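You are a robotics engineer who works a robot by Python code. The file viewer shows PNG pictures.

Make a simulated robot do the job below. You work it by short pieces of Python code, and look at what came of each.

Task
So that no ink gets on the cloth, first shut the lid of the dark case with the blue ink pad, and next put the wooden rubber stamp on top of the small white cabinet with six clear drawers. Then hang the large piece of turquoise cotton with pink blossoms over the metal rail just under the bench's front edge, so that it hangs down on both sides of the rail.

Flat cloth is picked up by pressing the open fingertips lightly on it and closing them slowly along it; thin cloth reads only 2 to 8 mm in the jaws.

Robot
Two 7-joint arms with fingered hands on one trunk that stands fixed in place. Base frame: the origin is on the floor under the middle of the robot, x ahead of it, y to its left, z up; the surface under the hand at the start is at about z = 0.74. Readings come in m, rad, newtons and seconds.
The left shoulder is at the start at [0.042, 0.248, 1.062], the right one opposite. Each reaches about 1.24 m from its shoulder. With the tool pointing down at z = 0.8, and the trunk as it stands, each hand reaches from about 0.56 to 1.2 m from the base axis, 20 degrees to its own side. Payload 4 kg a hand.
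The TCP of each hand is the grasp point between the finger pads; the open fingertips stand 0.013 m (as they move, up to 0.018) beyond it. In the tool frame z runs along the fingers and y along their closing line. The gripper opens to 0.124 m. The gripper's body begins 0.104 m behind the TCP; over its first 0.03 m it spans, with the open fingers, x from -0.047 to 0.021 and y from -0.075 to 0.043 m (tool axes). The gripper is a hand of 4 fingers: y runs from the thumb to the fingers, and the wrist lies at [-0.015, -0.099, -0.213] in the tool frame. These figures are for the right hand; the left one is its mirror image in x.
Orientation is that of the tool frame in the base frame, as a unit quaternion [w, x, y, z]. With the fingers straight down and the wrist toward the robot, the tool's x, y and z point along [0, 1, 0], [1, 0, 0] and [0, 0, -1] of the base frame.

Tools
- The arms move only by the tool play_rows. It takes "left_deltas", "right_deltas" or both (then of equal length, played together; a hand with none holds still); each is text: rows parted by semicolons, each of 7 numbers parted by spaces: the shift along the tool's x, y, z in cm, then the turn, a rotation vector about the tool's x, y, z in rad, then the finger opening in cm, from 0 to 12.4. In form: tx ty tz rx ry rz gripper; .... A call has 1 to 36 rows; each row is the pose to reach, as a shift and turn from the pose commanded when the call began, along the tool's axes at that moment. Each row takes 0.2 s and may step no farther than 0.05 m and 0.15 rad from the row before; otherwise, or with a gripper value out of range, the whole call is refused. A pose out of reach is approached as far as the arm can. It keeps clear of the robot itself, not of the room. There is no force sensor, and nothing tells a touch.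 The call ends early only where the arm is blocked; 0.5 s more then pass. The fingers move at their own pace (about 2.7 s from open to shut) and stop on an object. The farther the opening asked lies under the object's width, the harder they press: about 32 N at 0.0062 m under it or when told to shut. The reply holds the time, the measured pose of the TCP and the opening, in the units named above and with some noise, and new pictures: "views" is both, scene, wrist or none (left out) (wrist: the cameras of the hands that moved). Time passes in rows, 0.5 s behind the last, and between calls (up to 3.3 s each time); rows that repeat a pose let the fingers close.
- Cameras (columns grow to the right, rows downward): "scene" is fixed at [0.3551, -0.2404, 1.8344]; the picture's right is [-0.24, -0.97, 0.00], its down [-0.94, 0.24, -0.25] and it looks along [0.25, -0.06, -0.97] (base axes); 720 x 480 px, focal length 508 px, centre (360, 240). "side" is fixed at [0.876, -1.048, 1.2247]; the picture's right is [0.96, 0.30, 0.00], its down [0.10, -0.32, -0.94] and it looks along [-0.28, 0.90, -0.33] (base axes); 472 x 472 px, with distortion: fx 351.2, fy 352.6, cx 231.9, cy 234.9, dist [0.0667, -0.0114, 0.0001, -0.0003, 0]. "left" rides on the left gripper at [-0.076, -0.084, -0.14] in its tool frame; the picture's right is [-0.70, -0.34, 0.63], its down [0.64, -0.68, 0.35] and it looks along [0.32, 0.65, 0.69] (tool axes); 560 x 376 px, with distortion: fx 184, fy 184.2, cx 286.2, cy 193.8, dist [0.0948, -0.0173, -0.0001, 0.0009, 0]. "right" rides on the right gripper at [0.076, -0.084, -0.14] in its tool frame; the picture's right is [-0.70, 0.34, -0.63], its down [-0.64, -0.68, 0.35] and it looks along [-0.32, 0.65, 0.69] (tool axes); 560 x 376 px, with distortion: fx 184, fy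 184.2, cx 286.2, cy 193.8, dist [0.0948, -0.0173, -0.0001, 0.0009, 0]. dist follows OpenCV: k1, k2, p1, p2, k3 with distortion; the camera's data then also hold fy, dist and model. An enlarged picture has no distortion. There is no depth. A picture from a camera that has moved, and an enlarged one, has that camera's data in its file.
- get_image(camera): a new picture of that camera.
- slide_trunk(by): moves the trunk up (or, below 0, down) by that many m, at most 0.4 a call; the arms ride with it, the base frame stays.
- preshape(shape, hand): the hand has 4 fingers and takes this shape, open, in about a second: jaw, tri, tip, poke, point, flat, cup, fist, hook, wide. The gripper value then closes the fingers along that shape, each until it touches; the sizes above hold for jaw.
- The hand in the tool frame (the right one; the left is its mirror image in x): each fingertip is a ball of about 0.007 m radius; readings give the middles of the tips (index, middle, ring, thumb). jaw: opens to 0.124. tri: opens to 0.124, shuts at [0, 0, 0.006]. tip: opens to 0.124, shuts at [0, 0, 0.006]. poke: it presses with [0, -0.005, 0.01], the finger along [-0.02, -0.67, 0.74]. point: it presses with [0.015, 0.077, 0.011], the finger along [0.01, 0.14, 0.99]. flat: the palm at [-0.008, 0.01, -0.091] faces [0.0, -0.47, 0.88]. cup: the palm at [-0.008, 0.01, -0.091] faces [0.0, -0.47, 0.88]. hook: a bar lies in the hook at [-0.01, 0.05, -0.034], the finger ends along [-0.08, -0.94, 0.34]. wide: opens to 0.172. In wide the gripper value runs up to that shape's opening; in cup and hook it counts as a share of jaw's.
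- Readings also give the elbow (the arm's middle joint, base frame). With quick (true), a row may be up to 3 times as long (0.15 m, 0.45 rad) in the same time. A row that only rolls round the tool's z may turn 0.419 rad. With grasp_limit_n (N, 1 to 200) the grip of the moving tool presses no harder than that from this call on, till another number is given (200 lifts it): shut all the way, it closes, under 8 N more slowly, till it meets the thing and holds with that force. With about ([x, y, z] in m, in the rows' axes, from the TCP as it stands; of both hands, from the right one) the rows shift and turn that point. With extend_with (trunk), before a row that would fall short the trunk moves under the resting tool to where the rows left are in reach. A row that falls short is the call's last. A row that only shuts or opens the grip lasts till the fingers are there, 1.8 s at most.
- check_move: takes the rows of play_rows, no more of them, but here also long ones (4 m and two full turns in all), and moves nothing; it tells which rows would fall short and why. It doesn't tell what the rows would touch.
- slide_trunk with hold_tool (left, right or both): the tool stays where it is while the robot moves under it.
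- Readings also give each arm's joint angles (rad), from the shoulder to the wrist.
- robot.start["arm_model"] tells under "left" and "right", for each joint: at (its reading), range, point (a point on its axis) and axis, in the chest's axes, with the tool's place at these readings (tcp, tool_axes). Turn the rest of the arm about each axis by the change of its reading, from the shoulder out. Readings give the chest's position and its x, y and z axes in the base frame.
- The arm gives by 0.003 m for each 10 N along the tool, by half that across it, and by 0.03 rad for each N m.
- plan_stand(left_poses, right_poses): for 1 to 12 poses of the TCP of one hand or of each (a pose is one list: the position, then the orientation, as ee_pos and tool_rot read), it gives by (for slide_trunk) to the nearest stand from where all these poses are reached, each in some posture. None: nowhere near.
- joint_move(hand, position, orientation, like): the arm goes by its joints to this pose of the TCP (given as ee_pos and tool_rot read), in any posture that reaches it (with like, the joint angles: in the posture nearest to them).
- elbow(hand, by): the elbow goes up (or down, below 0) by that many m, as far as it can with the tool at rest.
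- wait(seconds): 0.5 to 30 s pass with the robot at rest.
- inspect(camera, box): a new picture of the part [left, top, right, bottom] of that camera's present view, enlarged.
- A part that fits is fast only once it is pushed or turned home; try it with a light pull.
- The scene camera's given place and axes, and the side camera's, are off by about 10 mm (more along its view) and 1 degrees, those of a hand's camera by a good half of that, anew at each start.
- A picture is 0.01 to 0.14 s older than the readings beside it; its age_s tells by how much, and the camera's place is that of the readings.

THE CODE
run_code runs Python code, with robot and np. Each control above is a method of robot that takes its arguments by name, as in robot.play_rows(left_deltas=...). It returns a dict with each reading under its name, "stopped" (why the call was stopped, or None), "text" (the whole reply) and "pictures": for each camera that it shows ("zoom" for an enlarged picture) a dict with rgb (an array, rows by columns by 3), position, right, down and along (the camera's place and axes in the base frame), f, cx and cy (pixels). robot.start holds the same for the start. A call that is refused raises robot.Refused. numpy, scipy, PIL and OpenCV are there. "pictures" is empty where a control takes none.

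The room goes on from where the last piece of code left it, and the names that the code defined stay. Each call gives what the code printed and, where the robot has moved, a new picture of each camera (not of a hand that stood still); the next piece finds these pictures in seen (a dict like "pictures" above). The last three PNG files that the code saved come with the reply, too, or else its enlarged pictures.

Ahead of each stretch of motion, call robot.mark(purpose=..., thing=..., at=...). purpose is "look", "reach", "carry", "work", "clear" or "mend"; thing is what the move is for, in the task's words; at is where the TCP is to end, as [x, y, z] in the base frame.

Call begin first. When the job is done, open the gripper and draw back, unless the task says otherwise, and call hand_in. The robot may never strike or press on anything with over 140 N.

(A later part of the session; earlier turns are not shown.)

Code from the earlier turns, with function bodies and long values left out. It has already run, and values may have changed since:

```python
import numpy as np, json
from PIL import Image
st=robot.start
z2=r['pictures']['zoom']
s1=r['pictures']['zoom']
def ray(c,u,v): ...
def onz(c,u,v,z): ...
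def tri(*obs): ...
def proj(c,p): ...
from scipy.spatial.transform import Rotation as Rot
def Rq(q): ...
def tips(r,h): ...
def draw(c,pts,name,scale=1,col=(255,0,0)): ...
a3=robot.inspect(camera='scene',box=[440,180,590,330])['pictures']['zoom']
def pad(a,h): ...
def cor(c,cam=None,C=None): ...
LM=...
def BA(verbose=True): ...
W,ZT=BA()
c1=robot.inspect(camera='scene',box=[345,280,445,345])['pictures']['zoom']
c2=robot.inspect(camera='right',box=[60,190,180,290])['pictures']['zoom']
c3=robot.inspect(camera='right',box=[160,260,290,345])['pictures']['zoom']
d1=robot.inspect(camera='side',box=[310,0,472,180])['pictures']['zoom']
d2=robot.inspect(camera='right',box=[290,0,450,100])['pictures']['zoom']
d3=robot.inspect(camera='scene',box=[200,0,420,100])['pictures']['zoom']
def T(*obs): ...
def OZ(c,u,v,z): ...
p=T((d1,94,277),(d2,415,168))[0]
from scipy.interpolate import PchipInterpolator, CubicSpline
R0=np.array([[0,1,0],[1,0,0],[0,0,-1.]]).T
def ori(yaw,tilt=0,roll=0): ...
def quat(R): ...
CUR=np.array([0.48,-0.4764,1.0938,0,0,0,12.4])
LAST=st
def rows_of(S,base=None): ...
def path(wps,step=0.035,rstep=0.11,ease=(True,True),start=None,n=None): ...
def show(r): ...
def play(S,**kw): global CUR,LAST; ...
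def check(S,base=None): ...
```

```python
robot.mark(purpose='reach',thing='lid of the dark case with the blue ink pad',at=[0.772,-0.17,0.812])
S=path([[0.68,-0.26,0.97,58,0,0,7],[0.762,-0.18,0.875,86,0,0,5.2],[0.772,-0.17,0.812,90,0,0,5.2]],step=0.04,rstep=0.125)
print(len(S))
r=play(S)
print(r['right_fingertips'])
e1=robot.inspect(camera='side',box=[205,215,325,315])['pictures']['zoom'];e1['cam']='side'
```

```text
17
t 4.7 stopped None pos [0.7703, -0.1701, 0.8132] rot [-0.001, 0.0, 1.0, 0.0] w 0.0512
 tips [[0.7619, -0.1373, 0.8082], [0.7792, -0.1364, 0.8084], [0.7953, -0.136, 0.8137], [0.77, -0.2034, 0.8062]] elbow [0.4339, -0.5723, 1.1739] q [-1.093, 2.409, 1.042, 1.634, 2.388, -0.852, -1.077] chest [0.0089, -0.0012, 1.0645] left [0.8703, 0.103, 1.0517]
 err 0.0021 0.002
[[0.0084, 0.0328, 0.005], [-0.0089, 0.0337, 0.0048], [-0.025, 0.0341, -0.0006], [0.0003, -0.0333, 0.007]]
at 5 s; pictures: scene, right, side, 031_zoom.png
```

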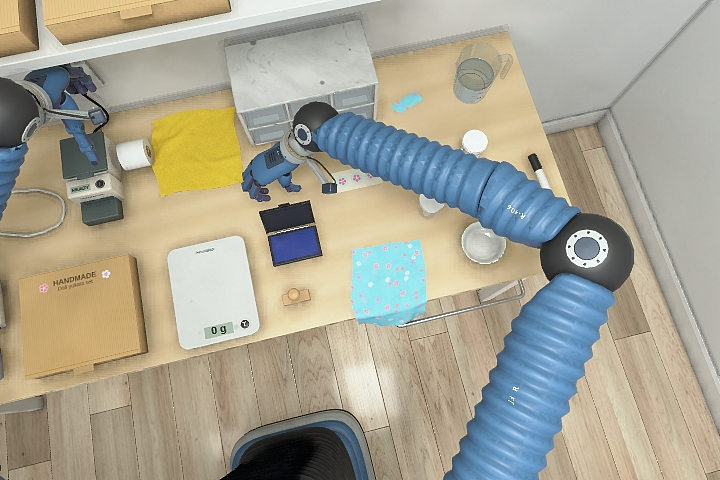

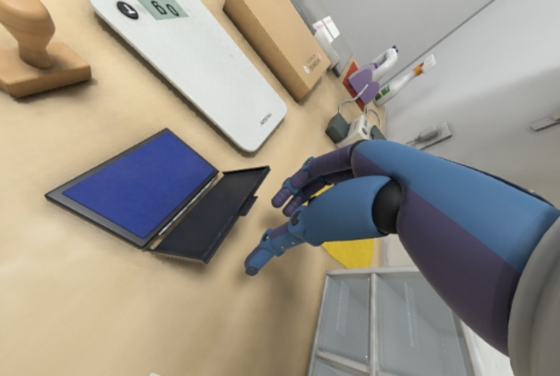

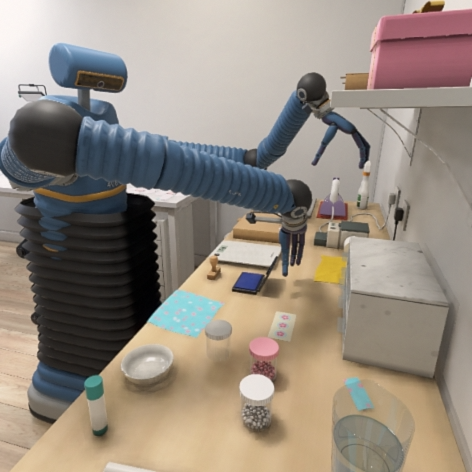

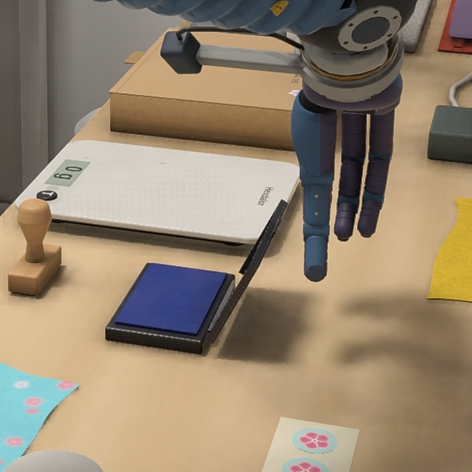

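```python
e2=robot.inspect(camera='right',box=[35,115,290,285])['pictures']['zoom'];e2['cam']='right'
e3=robot.inspect(camera='right',box=[0,0,150,110])['pictures']['zoom'];e3['cam']='right'
e2['rgb']=(255*(e2['rgb']/255.)**0.7).astype(np.uint8)
draw(cor(e2),[W[k] for k in ('lidTL','lidTR','bFL','bFR','bBR','bBL')],'e2.png',scale=2)
draw(cor(e3),[W[k] for k in ('knob','stFR','stBR')],'e3.png',scale=2)
draw(cor(e1),list(tips(LAST,'right')),'e1.png',scale=2);
```

```text
at 5 s; pictures: e2.png, e3.png, e1.png
```

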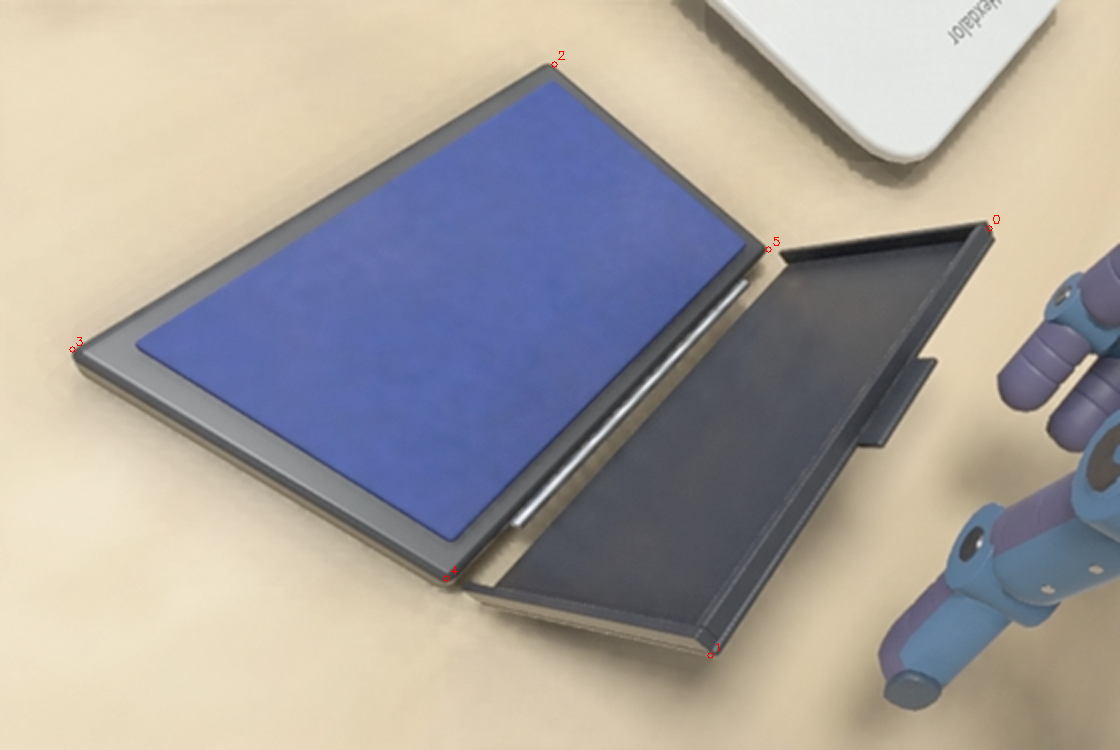

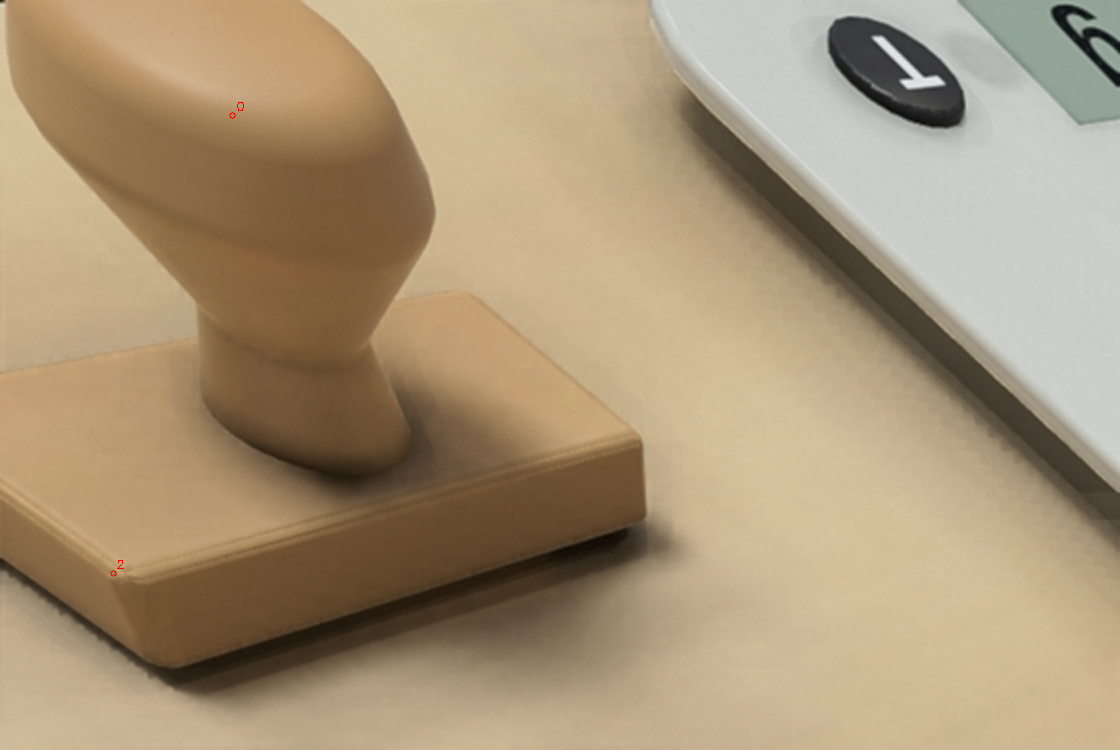

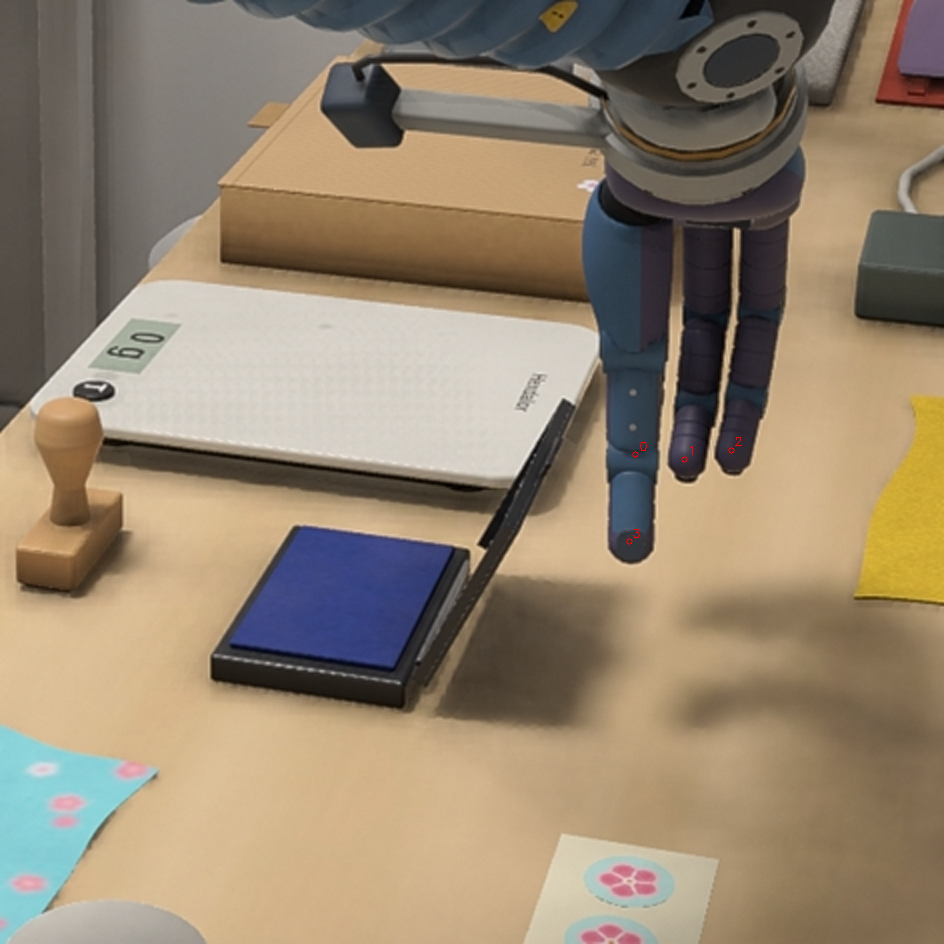

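```python
H=np.array([0.701,0.751])
wps=[[0.748,-0.17,0.807,90,0,0,5.2]]
for th in (90,72,54,36,18,0):
    t=np.radians(th);p=H+0.052*np.array([-np.cos(t),np.sin(t)])+0.013*np.array([np.sin(t),np.cos(t)])+[0.0084,0.0052]
    wps.append([p[0],-0.17,p[1],90,0,0,5.2])
print(np.array(wps)[:,:3].round(4))
robot.mark(purpose='work',thing='lid of the dark case with the blue ink pad',at=[float(v) for v in wps[-1][:3]])
S=path(wps,step=0.014);print(len(S))
r=play(S)
f1=robot.inspect(camera='side',box=[210,240,290,310])['pictures']['zoom'];f1['cam']='side'
f2=robot.inspect(camera='right',box=[190,150,370,330])['pictures']['zoom'];f2['cam']='right'
```

```text
[[ 0.748  -0.17    0.807 ]
 [ 0.7224 -0.17    0.8082]
 [ 0.7057 -0.17    0.8097]
 [ 0.6894 -0.17    0.8059]
 [ 0.675  -0.17    0.7973]
 [ 0.664  -0.17    0.7846]
 [ 0.6574 -0.17    0.7692]]
13
t 7.5 stopped None pos [0.6564, -0.1688, 0.7716] rot [-0.001, 0.0, 1.0, 0.0] w 0.0513
 tips [[0.648, -0.136, 0.7666], [0.6653, -0.1351, 0.7668], [0.6814, -0.1347, 0.7721], [0.6561, -0.2021, 0.7646]] elbow [0.3921, -0.6155, 1.1803] q [-1.037, 2.299, 0.932, 1.937, 2.244, -0.675, -0.935] chest [0.0086, -0.0015, 1.0645] left [0.8704, 0.1031, 1.0517]
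 err 0.0029 0.002
at 8 s; pictures: scene, right, side, 036_zoom.png, 037_zoom.png
```

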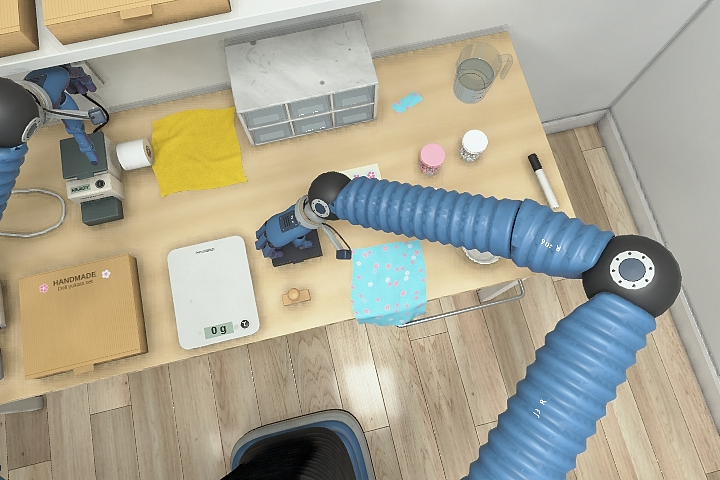

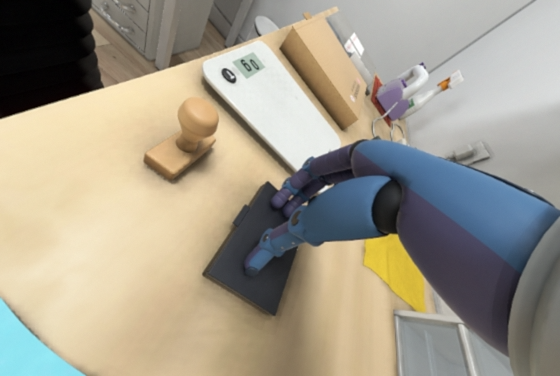

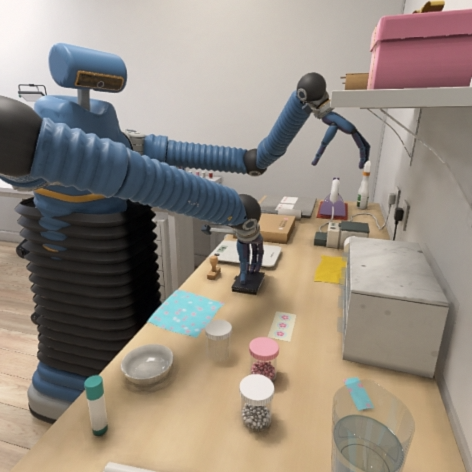

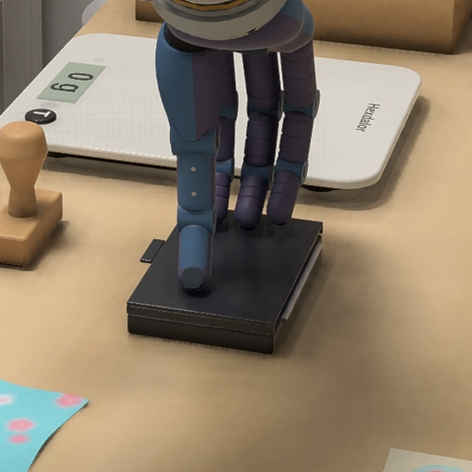

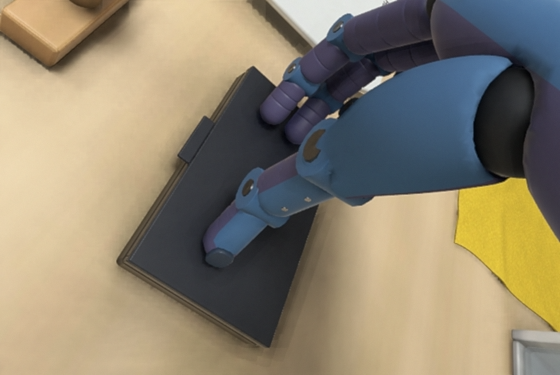

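```python
f3=robot.inspect(camera='side',box=[226,272,266,302])['pictures']['zoom'];f3['cam']='side'
f3['rgb']=(255*(f3['rgb']/255.)**0.6).astype(np.uint8)
Image.fromarray(f3['rgb']).resize((944,944),Image.BICUBIC).save('f3.png')
f4=robot.inspect(camera='right',box=[130,85,240,190])['pictures']['zoom'];f4['cam']='right'
draw(cor(f4),[W[k] for k in ('knob','stFR','stBR')],'f4.png',scale=2)
draw(cor(s1),[[0.551,-0.149,z] for z in (0.74,0.758,0.77,0.78,0.79,0.80,0.81)],'s1.png',scale=2);
```

```text
at 8 s; pictures: f3.png, f4.png, s1.png
```

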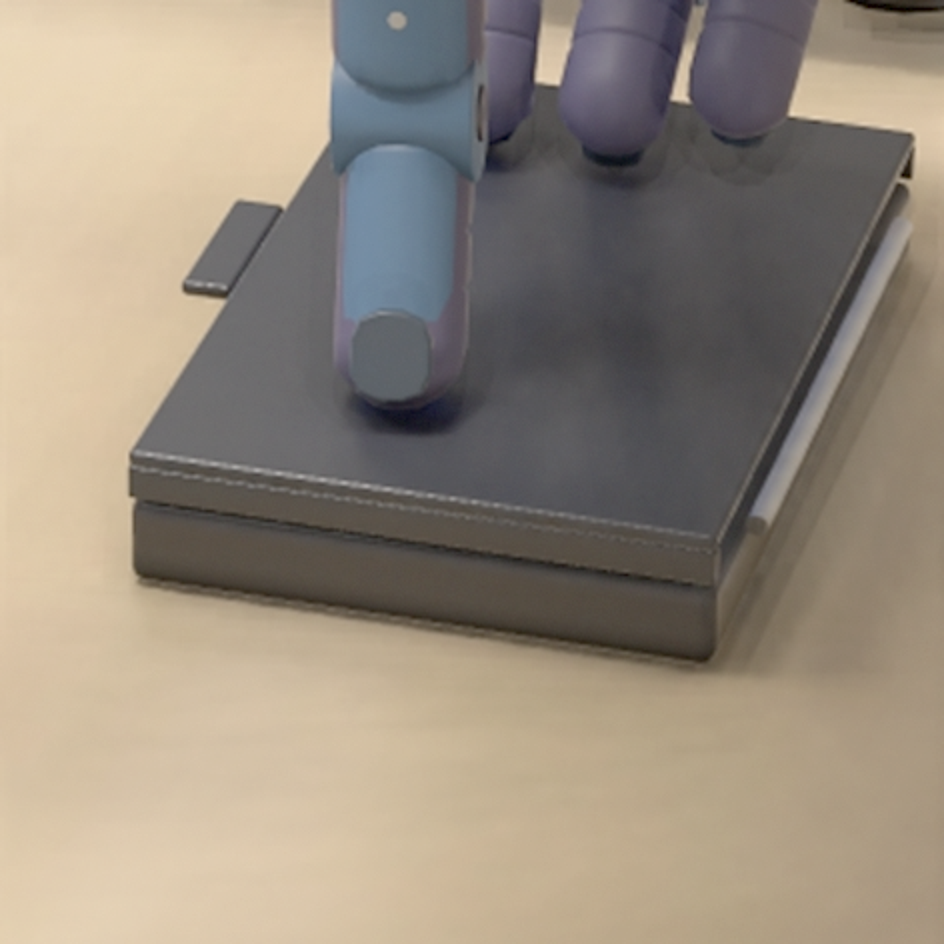

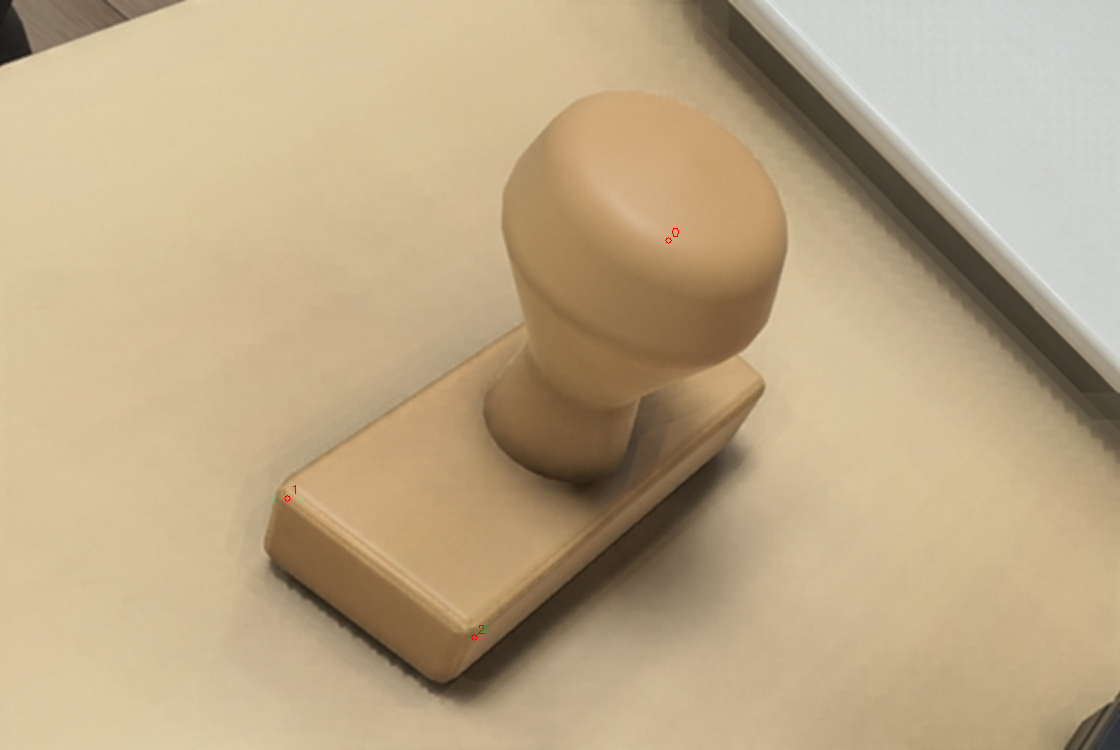

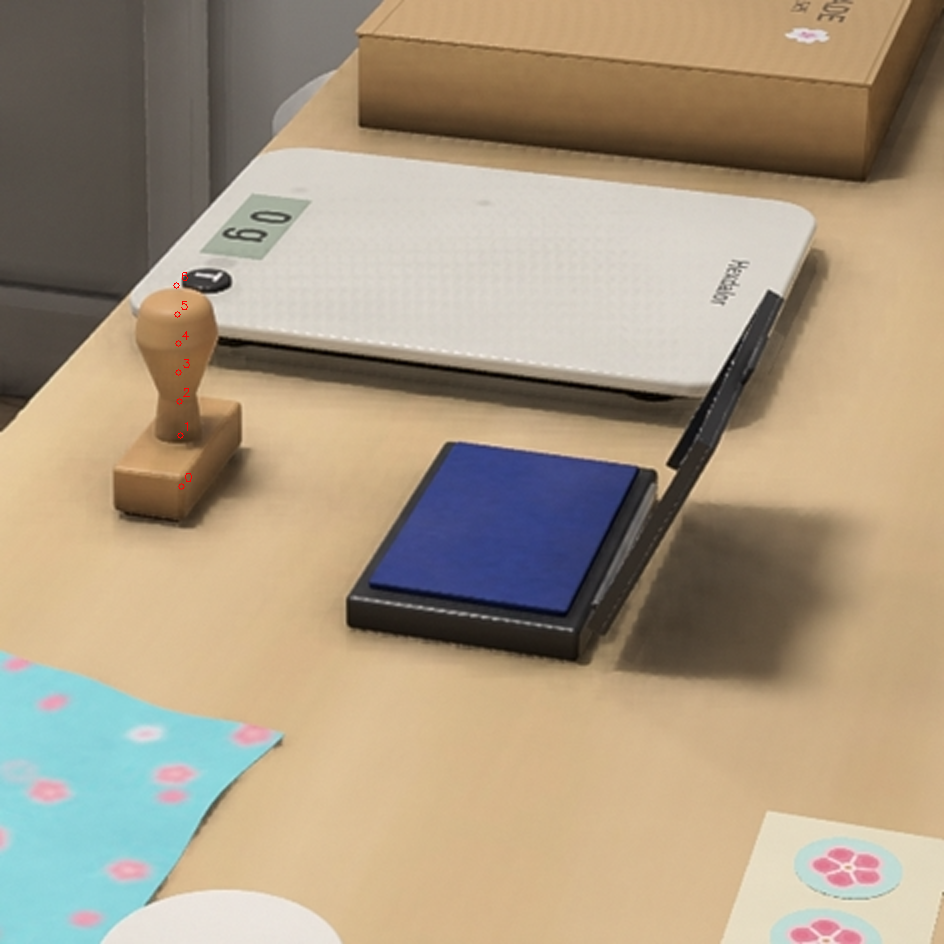

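```python
Rg=ori(85,20);G=np.array([0.550,-0.1497,0.792])-0.006*Rg[:,2];print(G)
S=path([[0.645,-0.165,0.797,89,5,0,5.2],[0.595,-0.154,0.812,86,17,0,5.2],[*G,85,20,0,5.2]],step=0.022,rstep=0.09)
print(len(S));check(S)
robot.mark(purpose='reach',thing='wooden rubber stamp',at=[float(v) for v in G])
r=play(S)
g1=robot.inspect(camera='side',box=[185,225,275,305])['pictures']['zoom'];g1['cam']='side'
g2=robot.inspect(camera='right',box=[200,150,350,310])['pictures']['zoom'];g2['cam']='right'
```

```text
[ 0.54982115 -0.15174431  0.79763816]
9
every row is in reach
right fingertips at the last pose, as now bent (base frame): [[0.543, -0.118, 0.806], [0.56, -0.119, 0.806], [0.576, -0.122, 0.811], [0.546, -0.18, 0.781]]
t 9.9 stopped None pos [0.5483, -0.1513, 0.7992] rot [0.008, 0.042, 0.984, 0.174] w 0.0534
 tips [[0.5427, -0.1182, 0.8057], [0.56, -0.1189, 0.8063], [0.5759, -0.1217, 0.8115], [0.5457, -0.1815, 0.7806]] elbow [0.2973, -0.6953, 1.1382] q [-1.021, 2.054, 0.908, 2.217, 2.466, -0.421, -1.131] chest [0.0085, -0.0029, 1.063] left [0.8704, 0.1032, 1.0517]
 err 0.0022 0.002
at 10 s; pictures: scene, right, side, 043_zoom.png, 044_zoom.png
```

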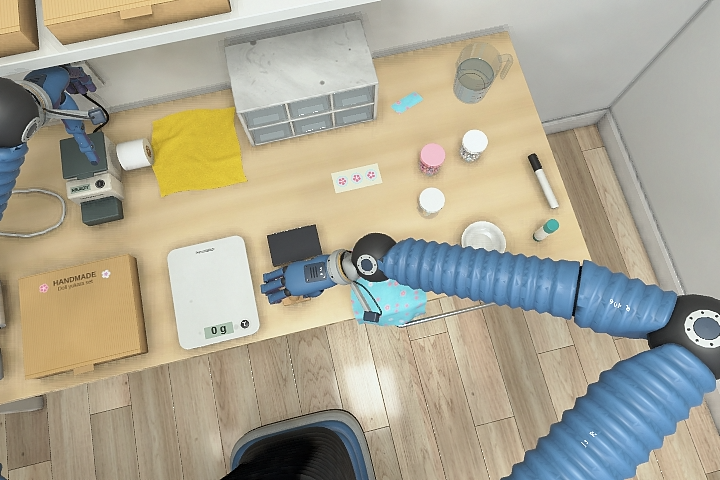

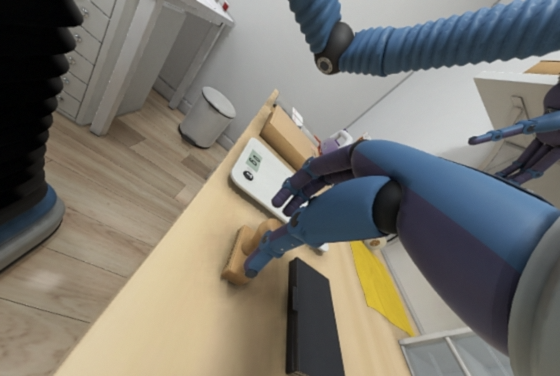

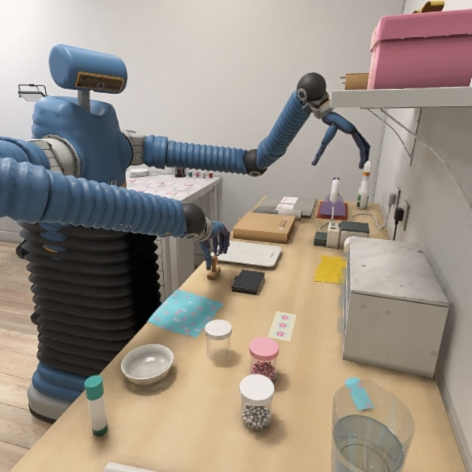

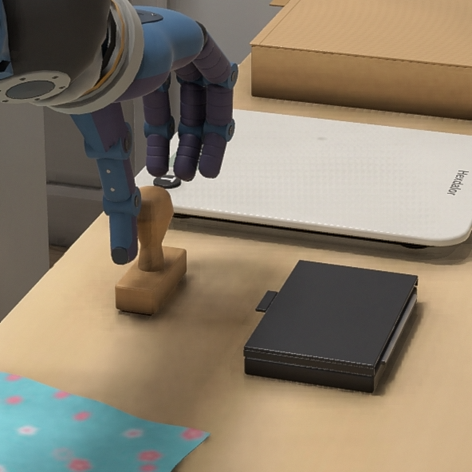

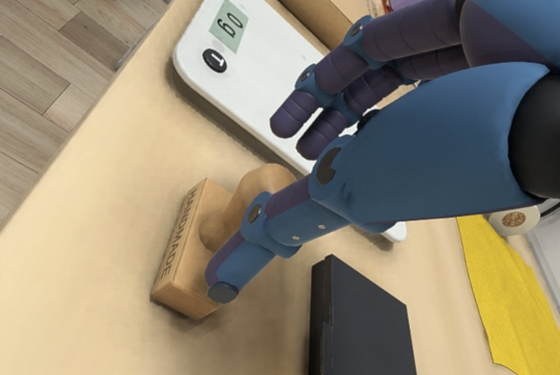

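```python
robot.mark(purpose='reach',thing='wooden rubber stamp',at=[0.551,-0.152,0.7945])
a=np.array([0.551,-0.152,0.7945,85,20,0,4.4]);b=a.copy();b[6]=0
r=play([a,b],grasp_limit_n=10)
print(r['right_fingertips'])
g1=robot.inspect(camera='side',box=[185,230,255,295])['pictures']['zoom'];g1['cam']='side'
g2=robot.inspect(camera='right',box=[200,160,340,300])['pictures']['zoom'];g2['cam']='right'
```

```text
t 12.0 stopped None pos [0.5496, -0.1516, 0.7971] rot [0.008, 0.042, 0.984, 0.174] w 0.021
 tips [[0.5435, -0.1321, 0.799], [0.5599, -0.1326, 0.7986], [0.5754, -0.1397, 0.8021], [0.5478, -0.166, 0.7846]] elbow [0.298, -0.6938, 1.1391] q [-1.028, 2.054, 0.909, 2.213, 2.466, -0.421, -1.136] chest [0.0085, -0.003, 1.063] left [0.8704, 0.1031, 1.0517]
 err 0.003 0.002
[[0.0077, 0.0184, 0.0047], [-0.0086, 0.0191, 0.0054], [-0.0247, 0.0149, 0.0001], [0.0006, -0.0179, 0.0068]]
at 12 s; pictures: scene, right, side, 047_zoom.png, 048_zoom.png
```

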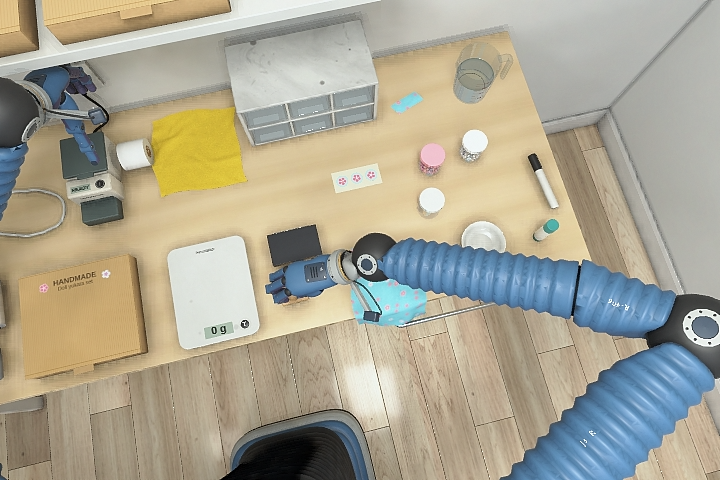

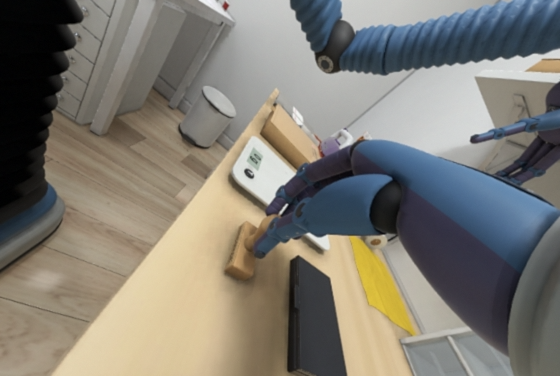

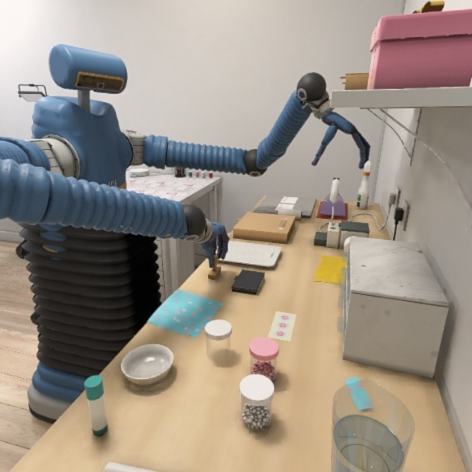

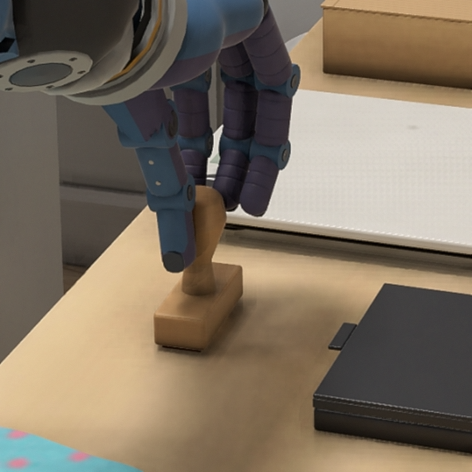

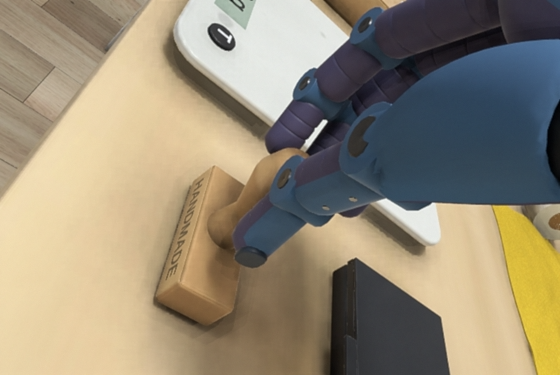

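```python
ZPICK=LAST['right_ee_pos'][2];gp=g2
S=path([[0.562,-0.155,0.85,82,20,0,0],[0.70,-0.205,0.95,55,20,0,0],[0.87,-0.252,0.984,27,20,0,0],[0.978,-0.27,0.974,15,20,0,0]],step=0.035,rstep=0.1)
print(len(S));check(S)
robot.mark(purpose='carry',thing='wooden rubber stamp',at=[0.98,-0.27,0.954])
r=play(S)
h1=robot.inspect(camera='side',box=[320,150,450,300])['pictures']['zoom'];h1['cam']='side'
h2=robot.inspect(camera='right',box=[200,160,340,300])['pictures']['zoom'];h2['cam']='right'
```

```text
18
right hand would fall short: row 13 (row 13: joint 2 at its end (1 is at the shoulder); short by 0.005 m and 0.017 rad; another posture of the arm reaches the last pose; with extend_with the robot looks for a place from which the rows are in reach)
right fingertips at the last pose, as now bent (base frame): [[0.993, -0.257, 0.977], [0.998, -0.273, 0.977], [0.996, -0.29, 0.98], [0.963, -0.273, 0.963]]
t 15.1 stopped None pos [0.8519, -0.2478, 0.9862] rot [0.088, 0.496, 0.85, 0.154] w 0.021
 tips [[0.8645, -0.2318, 0.9882], [0.8734, -0.2455, 0.9878], [0.875, -0.2633, 0.9902], [0.839, -0.2541, 0.9737]] elbow [0.332, -0.5227, 1.3969] q [-0.482, 2.557, 0.363, 1.801, 2.475, 0.003, -0.175] chest [0.0082, -0.0023, 1.0666] left [0.8685, 0.1041, 1.0524]
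 err 0.1286 0.253
time_s: 15.1
left_ee_pos: [0.8685, 0.1041, 1.0524]
left_tool_rot: [-0.001, 0.706, 0.708, 0.0]
left_grip_width: 0.1239
left_shape: jaw
left_fingertips: [[-0.0081, 0.0689, 0.0042], [0.0088, 0.0684, 0.0049], [0.0258, 0.0698, -0.0006], [0.0, -0.0687, 0.0007]]
left_joint angles: [1.545, 0.422, -0.864, 1.562, 0.81, -1.777, 0.782]
left_elbow: [0.5226, 0.4359, 0.9965]
right_ee_pos: [0.8519, -0.2478, 0.9862]
right_tool_rot: [0.088, 0.496, 0.85, 0.154]
right_grip_width: 0.021
right_shape: jaw
right_fingertips: [[0.0077, 0.0184, 0.0047], [-0.0086, 0.0191, 0.0054], [-0.0248, 0.0131, 0.0005], [0.0008, -0.0178, 0.0067]]
right_joint angles: [-0.482, 2.557, 0.363, 1.801, 2.475, 0.003, -0.175]
right_elbow: [0.332, -0.5227, 1.3969]
right hand out of reach, approached as far as the arm can: row 13 (row 13: joint 2 at its end (1 is at the shoulder); short by 0.007 m and 0.017 rad)
right joints allow a turn about the tool's z of: [0.0, -3.142]
trunk travel left (down, up): [-0.225, 0.253]
chest position: [0.0082, -0.0023, 1.0666]
chest axes: [[0.9874, 0.0003, -0.1585], [0.0, 1.0, 0.0013], [0.1585, -0.0013, 0.9874]]
at 15 s; pictures: scene, right, side, 052_zoom.png, 053_zoom.png
```

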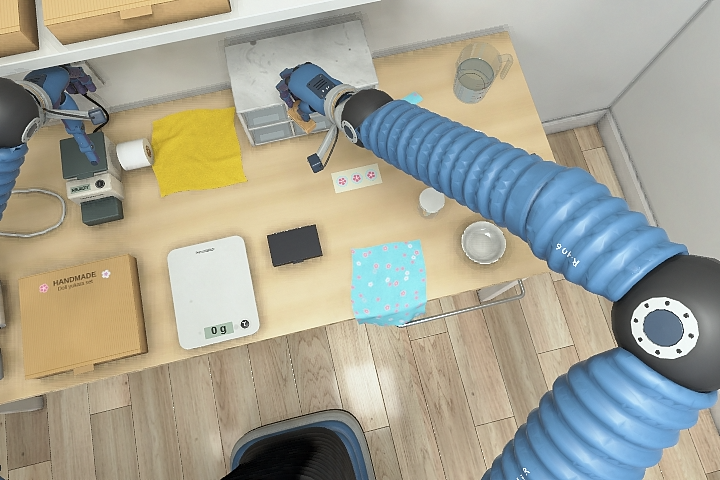

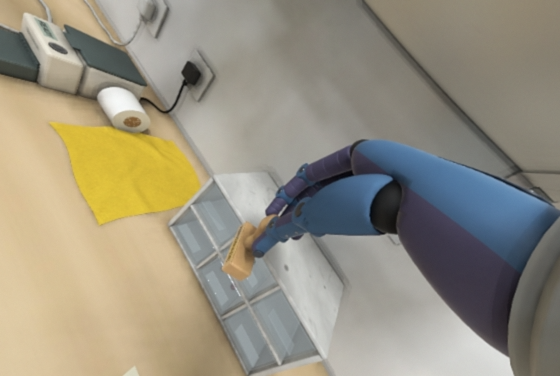

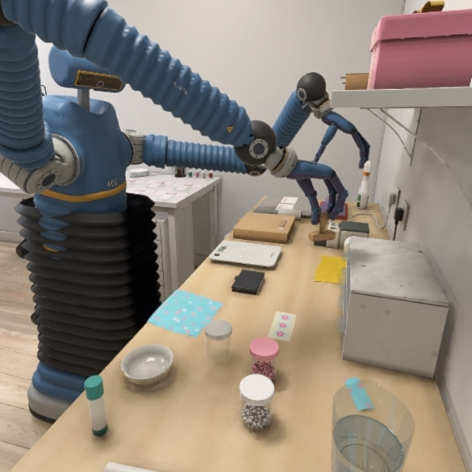

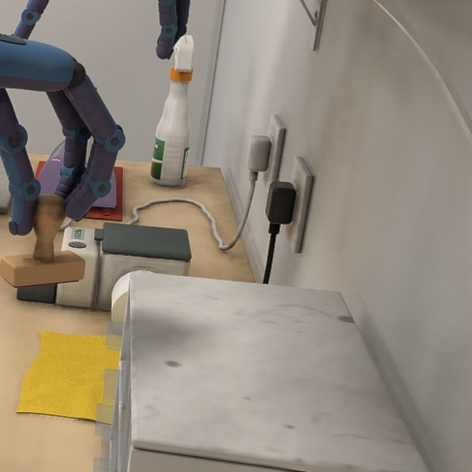

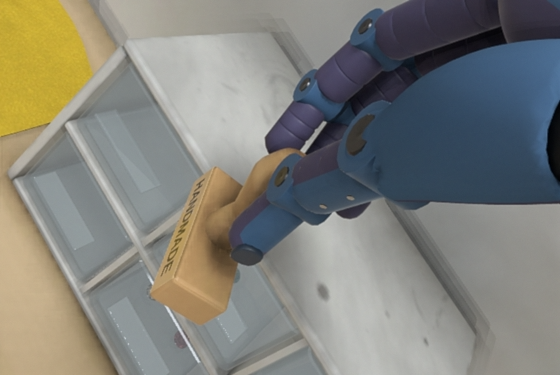

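```python
print(S[11:14].round(4))
def state_from(r,grip):
    R=Rq(r['right_tool_rot'])@R0.T
    y,p,x=Rot.from_matrix(R).as_euler('ZYX',degrees=True)
    return np.array([*r['right_ee_pos'],y,-p,x,grip])
print(state_from(LAST,0))
print(robot.check_move(right_deltas='0 0 0 0 0 0 0')['text'])
CUR=state_from(LAST,0)
for yaw,y in ((15,-0.27),(30,-0.27),(40,-0.27),(30,-0.23),(30,-0.32)):
    S=path([[0.93,y*0.7-0.248*0.3,0.982,yaw,20,0,0],[0.978,y,0.974,yaw,20,0,0],[0.98,y,0.954,yaw,20,0,0]],step=0.025)
    print(yaw,y,len(S));check(S)
```

```text
[[ 0.8285 -0.2425  0.9814 32.9286 20.      0.      0.    ]
 [ 0.8615 -0.2502  0.9839 28.1413 20.      0.      0.    ]
 [ 0.8948 -0.2569  0.9835 23.87   20.      0.      0.    ]]
[ 0.8519     -0.2478      0.9862     29.43545288 20.43254469  0.1937049
  0.        ]
every row is in reach
right fingertips at the last pose, as now bent (base frame): [[0.866, -0.232, 0.987], [0.875, -0.247, 0.987], [0.876, -0.264, 0.99], [0.84, -0.255, 0.972]]
15 -0.27 9
every row is in reach
right fingertips at the last pose, as now bent (base frame): [[0.997, -0.259, 0.954], [1.002, -0.275, 0.954], [0.999, -0.292, 0.957], [0.967, -0.274, 0.94]]
30 -0.27 9
every row is in reach
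right fingertips at the last pose, as now bent (base frame): [[0.993, -0.255, 0.954], [1.003, -0.269, 0.954], [1.004, -0.287, 0.957], [0.968, -0.278, 0.94]]
40 -0.27 9
every row is in reach
right fingertips at the last pose, as now bent (base frame): [[0.99, -0.253, 0.954], [1.002, -0.266, 0.954], [1.007, -0.283, 0.957], [0.969, -0.28, 0.94]]
30 -0.23 9
every row is in reach
right fingertips at the last pose, as now bent (base frame): [[0.994, -0.215, 0.953], [1.003, -0.229, 0.954], [1.004, -0.247, 0.957], [0.968, -0.238, 0.94]]
30 -0.32 10
every row is in reach
right fingertips at the last pose, as now bent (base frame): [[0.993, -0.305, 0.954], [1.002, -0.319, 0.954], [1.004, -0.337, 0.957], [0.968, -0.328, 0.94]]
at 15 s; pictures: scene, side
```

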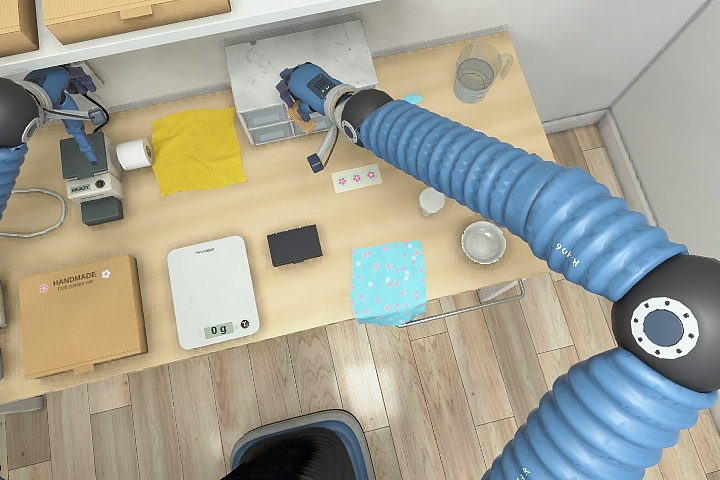

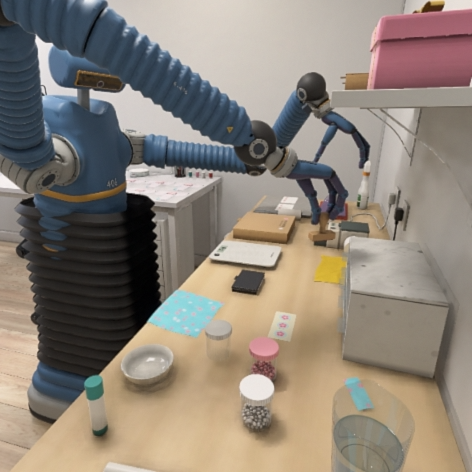

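```python
LM['cabFL'].append((h2,124,41));LM['cabBL'].append((h2,272,32));LM['cabFLb'].append((h2,10,176));LM['spot'].append((h2,323,292));LM['cabBR'].append((h2,474,336))
LM['spot'].append((h1,173,364));LM['cabBL'].append((h1,340,291));LM['cabFL'].append((h1,131,272))
LM['bFL'].append((e2,274,31));LM['bFR'].append((e2,36,177));LM['bBR'].append((e2,224,293));LM['bBL'].append((e2,383,124))
LM['stFR'].append((f4,141,244));LM['stBR'].append((f4,235,315))
W,ZT=BA()
```

```text
cost 38.05242223342594 table z 0.7392921372338535 sd 0.001533816792883176
scene [-0.001  -0.0051  0.0041  0.0047 -0.0006 -0.0108]
side [ 0.0088  0.0025 -0.0014 -0.011   0.0005  0.0045]
right [ 0.0046  0.0051  0.0009 -0.0015 -0.0061 -0.0028]
left [-0.0009 -0.0001 -0.0016 -0.0001 -0.0016 -0.0003]
lidTL [ 0.7328 -0.1154  0.816 ] [3.5, 1.2, 0.9]
lidTR [ 0.7356 -0.2241  0.8137] [0.0, 0.0]
bFL [ 0.63   -0.1153  0.7508] [1.8, 1.0, 0.5, 0.7]
bFR [ 0.6298 -0.2238  0.7514] [0.3, 1.2, 4.9, 1.3]
bBR [ 0.699  -0.2244  0.7509] [2.3, 1.3, 3.1, 1.6]
bBL [ 0.6988 -0.1158  0.7504] [1.6, 0.6, 1.2, 0.1]
knob [ 0.5505 -0.1494  0.7959] [0.4, 0.3, 0.4]
stFR [ 0.539  -0.1786  0.7589] [0.5, 1.0, 1.3, 0.8]
stBR [ 0.561  -0.1784  0.7592] [0.5, 0.7, 0.5, 0.6]
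clBL [ 0.6304 -0.2876  0.7415] [1.1, 0.5, 0.9, 0.5]
clBR [ 0.6145 -0.4417  0.7411] [0.2, 1.2, 1.3, 3.4]
cabFL [ 0.9245 -0.1201  0.8961] [0.7, 0.6, 1.8, 1.0, 1.3, 1.2]
cabFR [ 0.9248 -0.4191  0.8933] [0.2, 0.8, 2.8]
cabBL [ 1.083  -0.1222  0.8982] [0.7, 0.6, 1.8, 4.9, 1.1, 0.2]
cabBR [ 1.0831 -0.4174  0.8959] [2.7, 0.7, 2.0, 2.3]
cabFRb [ 0.9234 -0.4195  0.7405] [1.2, 0.8, 1.4]
cabFLb [ 0.9251 -0.1227  0.7394] [1.0, 1.4, 0.1, 0.8]
spot [ 0.9506 -0.3043  0.8986] [0.6, 0.6, 0.7, 0.9, 0.4]
yFR [ 0.841  -0.0934  0.7407] [0.9, 1.0, 0.7, 0.4]
yFL [0.8484 0.1031 0.7411] [0.8, 2.2, 0.4]
yBL [1.0417 0.0976 0.7414] [0.5, 2.2]
yBR [ 1.0351 -0.0994  0.7412] [0.1, 0.1]
f1 [ 0.79   -0.3055  0.7398] [0.7, 0.5, 0.4]
f2 [ 0.7902 -0.3391  0.7398] [0.3, 0.1, 0.4]
f3 [ 0.7903 -0.3731  0.7398] [0.3, 0.2, 0.3]
jar1 [ 0.6792 -0.4781  0.8039] [0.6, 0.7, 1.4]
jar2 [ 0.78   -0.5089  0.8024] [0.6, 0.5, 1.4]
jar3 [ 0.7899 -0.6088  0.8028] [0.4, 0.5, 1.3]
glue [ 0.5595 -0.6989  0.8341] [0.6, 0.5]
[[-0.7, -1.9], [1.0, 0.0], [0.3, -0.5], [-1.7, -6.0], [1.7, -2.5], [2.7, -4.1], [-3.1, -0.8], [-2.0, 0.3], [-2.5, 1.7], [-2.0, 1.7], [-0.2, 0.6], [2.3, -4.9], [1.4, 0.7], [2.2, 1.2], [0.7, 1.4], [-1.0, -2.8]]
at 15 s; pictures: none, as the robot has not moved
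```

```python
def go(S,**kw):
    t=robot.check_move(right_deltas=rows_of(S))['text']
    if not t.startswith('every row is in reach'):
        print('NOT PLAYED:',t); return None
    return play(S,**kw)
S=path([[0.93,-0.263,0.982,24,20,0,0],[0.976,-0.27,0.971,20,20,0,0],[0.982,-0.27,0.9555,20,20,0,0]],step=0.02)
print(len(S),S[:,:3].round(3))
robot.mark(purpose='carry',thing='wooden rubber stamp',at=[0.982,-0.27,0.9555])
r=go(S)
h3=robot.inspect(camera='side',box=[345,195,425,275])['pictures']['zoom'];h3['cam']='side'
h4=robot.inspect(camera='right',box=[200,160,340,300])['pictures']['zoom'];h4['cam']='right'
```

```text
10 [[ 0.858 -0.249  0.986]
 [ 0.872 -0.252  0.986]
 [ 0.891 -0.256  0.985]
 [ 0.91  -0.259  0.984]
 [ 0.928 -0.263  0.982]
 [ 0.947 -0.266  0.98 ]
 [ 0.966 -0.269  0.976]
 [ 0.978 -0.27   0.968]
 [ 0.981 -0.27   0.959]
 [ 0.982 -0.27   0.955]]
t 17.5 stopped None pos [0.9829, -0.2714, 0.9572] rot [0.099, 0.567, 0.806, 0.137] w 0.0212
 tips [[0.9981, -0.2578, 0.9589], [1.0042, -0.2744, 0.9591], [1.003, -0.2905, 0.9612], [0.9692, -0.2764, 0.9439]] elbow [0.4148, -0.5311, 1.295] q [-0.799, 2.522, 0.681, 1.464, 1.557, -0.248, 0.668] chest [0.0085, -0.0021, 1.0664] left [0.8684, 0.1041, 1.0528]
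 err 0.0024 0.011
at 17 s; pictures: scene, right, side, 064_zoom.png, 065_zoom.png
```

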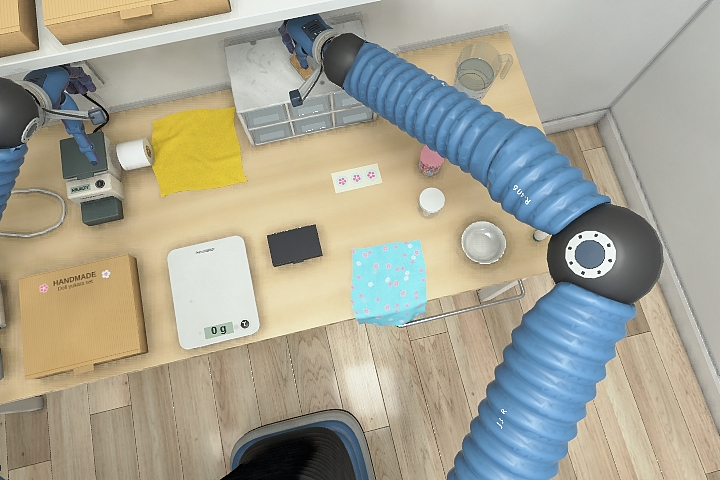

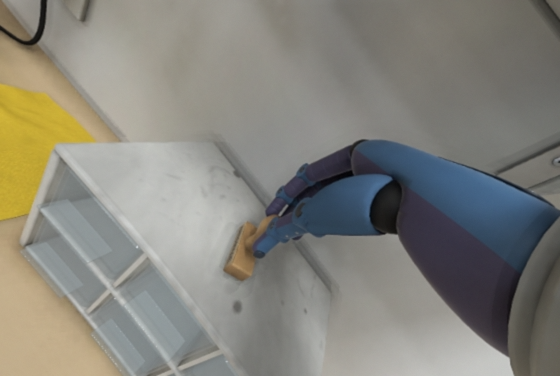

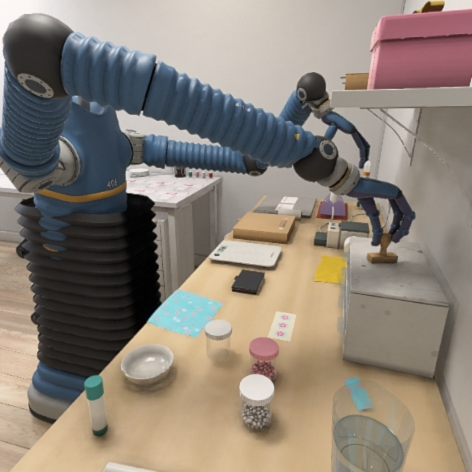

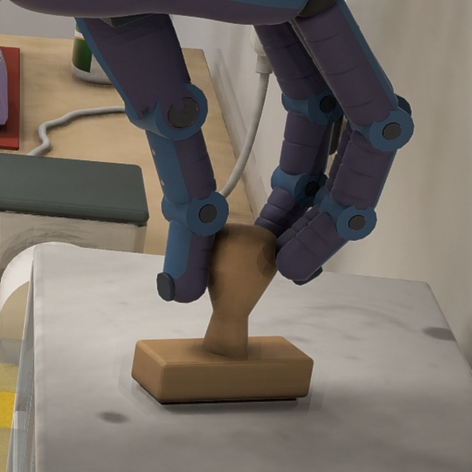

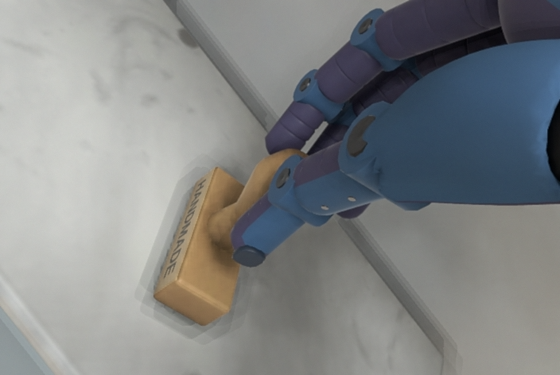

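```python
k1=robot.inspect(camera='scene',box=[335,228,445,338])['pictures']['zoom'];k1['cam']='scene'
print([OZ(z2,u,v,0.7415).tolist() for u,v in [(75,108),(130,107),(200,93),(260,86),(324,77),(77,270),(347,230),(82,335),(347,297)]])
rel=CUR.copy();rel[2]-=0.0005;rel[6]=4.6
S=path([[0.968,-0.275,0.988,20,20,0,4.6],[0.90,-0.292,1.0,17,18,0,4.6],[0.70,-0.345,0.90,3,5,0,4.6],[0.595,-0.36,0.81,-6,-2,0,4.6],[0.583,-0.36,0.775,-6,-2,0,4.6]],step=0.04,start=rel)
S1=np.vstack([rel,S]);print(len(S1))
print(robot.check_move(right_deltas=rows_of(S1))['text'])
S2=np.vstack([S1,[[0.583,-0.36,0.753,-6,-2,0,4.6],[0.54,-0.37,0.85,-3,5,0,0],[0.5,-0.43,0.9,0,10,0,0],[0.475,-0.5,0.88,0,10,0,0],[0.47,-0.5,0.8,0,15,0,0],[0.435,-0.5,0.74,0,20,0,0],[0.40,-0.5,0.69,0,25,0,0],[0.405,-0.5,0.66,0,30,0,0],[0.36,-0.5,0.70,0,30,0,3],[0.36,-0.5,0.85,0,20,0,3]]])
print(robot.check_move(right_deltas=rows_of(S2))['text'])
```

```text
[[0.6311, -0.2877, 0.7415], [0.6238, -0.3207, 0.7415], [0.6224, -0.3647, 0.7415], [0.6181, -0.4018, 0.7415], [0.6144, -0.4417, 0.7415], [0.5333, -0.2658, 0.7415], [0.5188, -0.4299, 0.7415], [0.4947, -0.2597, 0.7415], [0.4797, -0.4191, 0.7415]]
17
every row is in reach
right fingertips at the last pose, as now bent (base frame): [[0.601, -0.355, 0.77], [0.6, -0.373, 0.77], [0.593, -0.387, 0.776], [0.565, -0.359, 0.77]]
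right hand would fall short: row 20, 26, 27 (row 20: joint 4 at its end (1 is at the shoulder); short by 0.011 m and 0.017 rad; the last pose is in reach with the trunk moved by 0.2 m; with extend_with the robot looks for a place from which the rows are in reach)
right fingertips at the last pose, as now bent (base frame): [[0.378, -0.492, 0.854], [0.379, -0.51, 0.855], [0.372, -0.525, 0.858], [0.345, -0.499, 0.84]]
at 17 s; pictures: scene, side, 067_zoom.png
```

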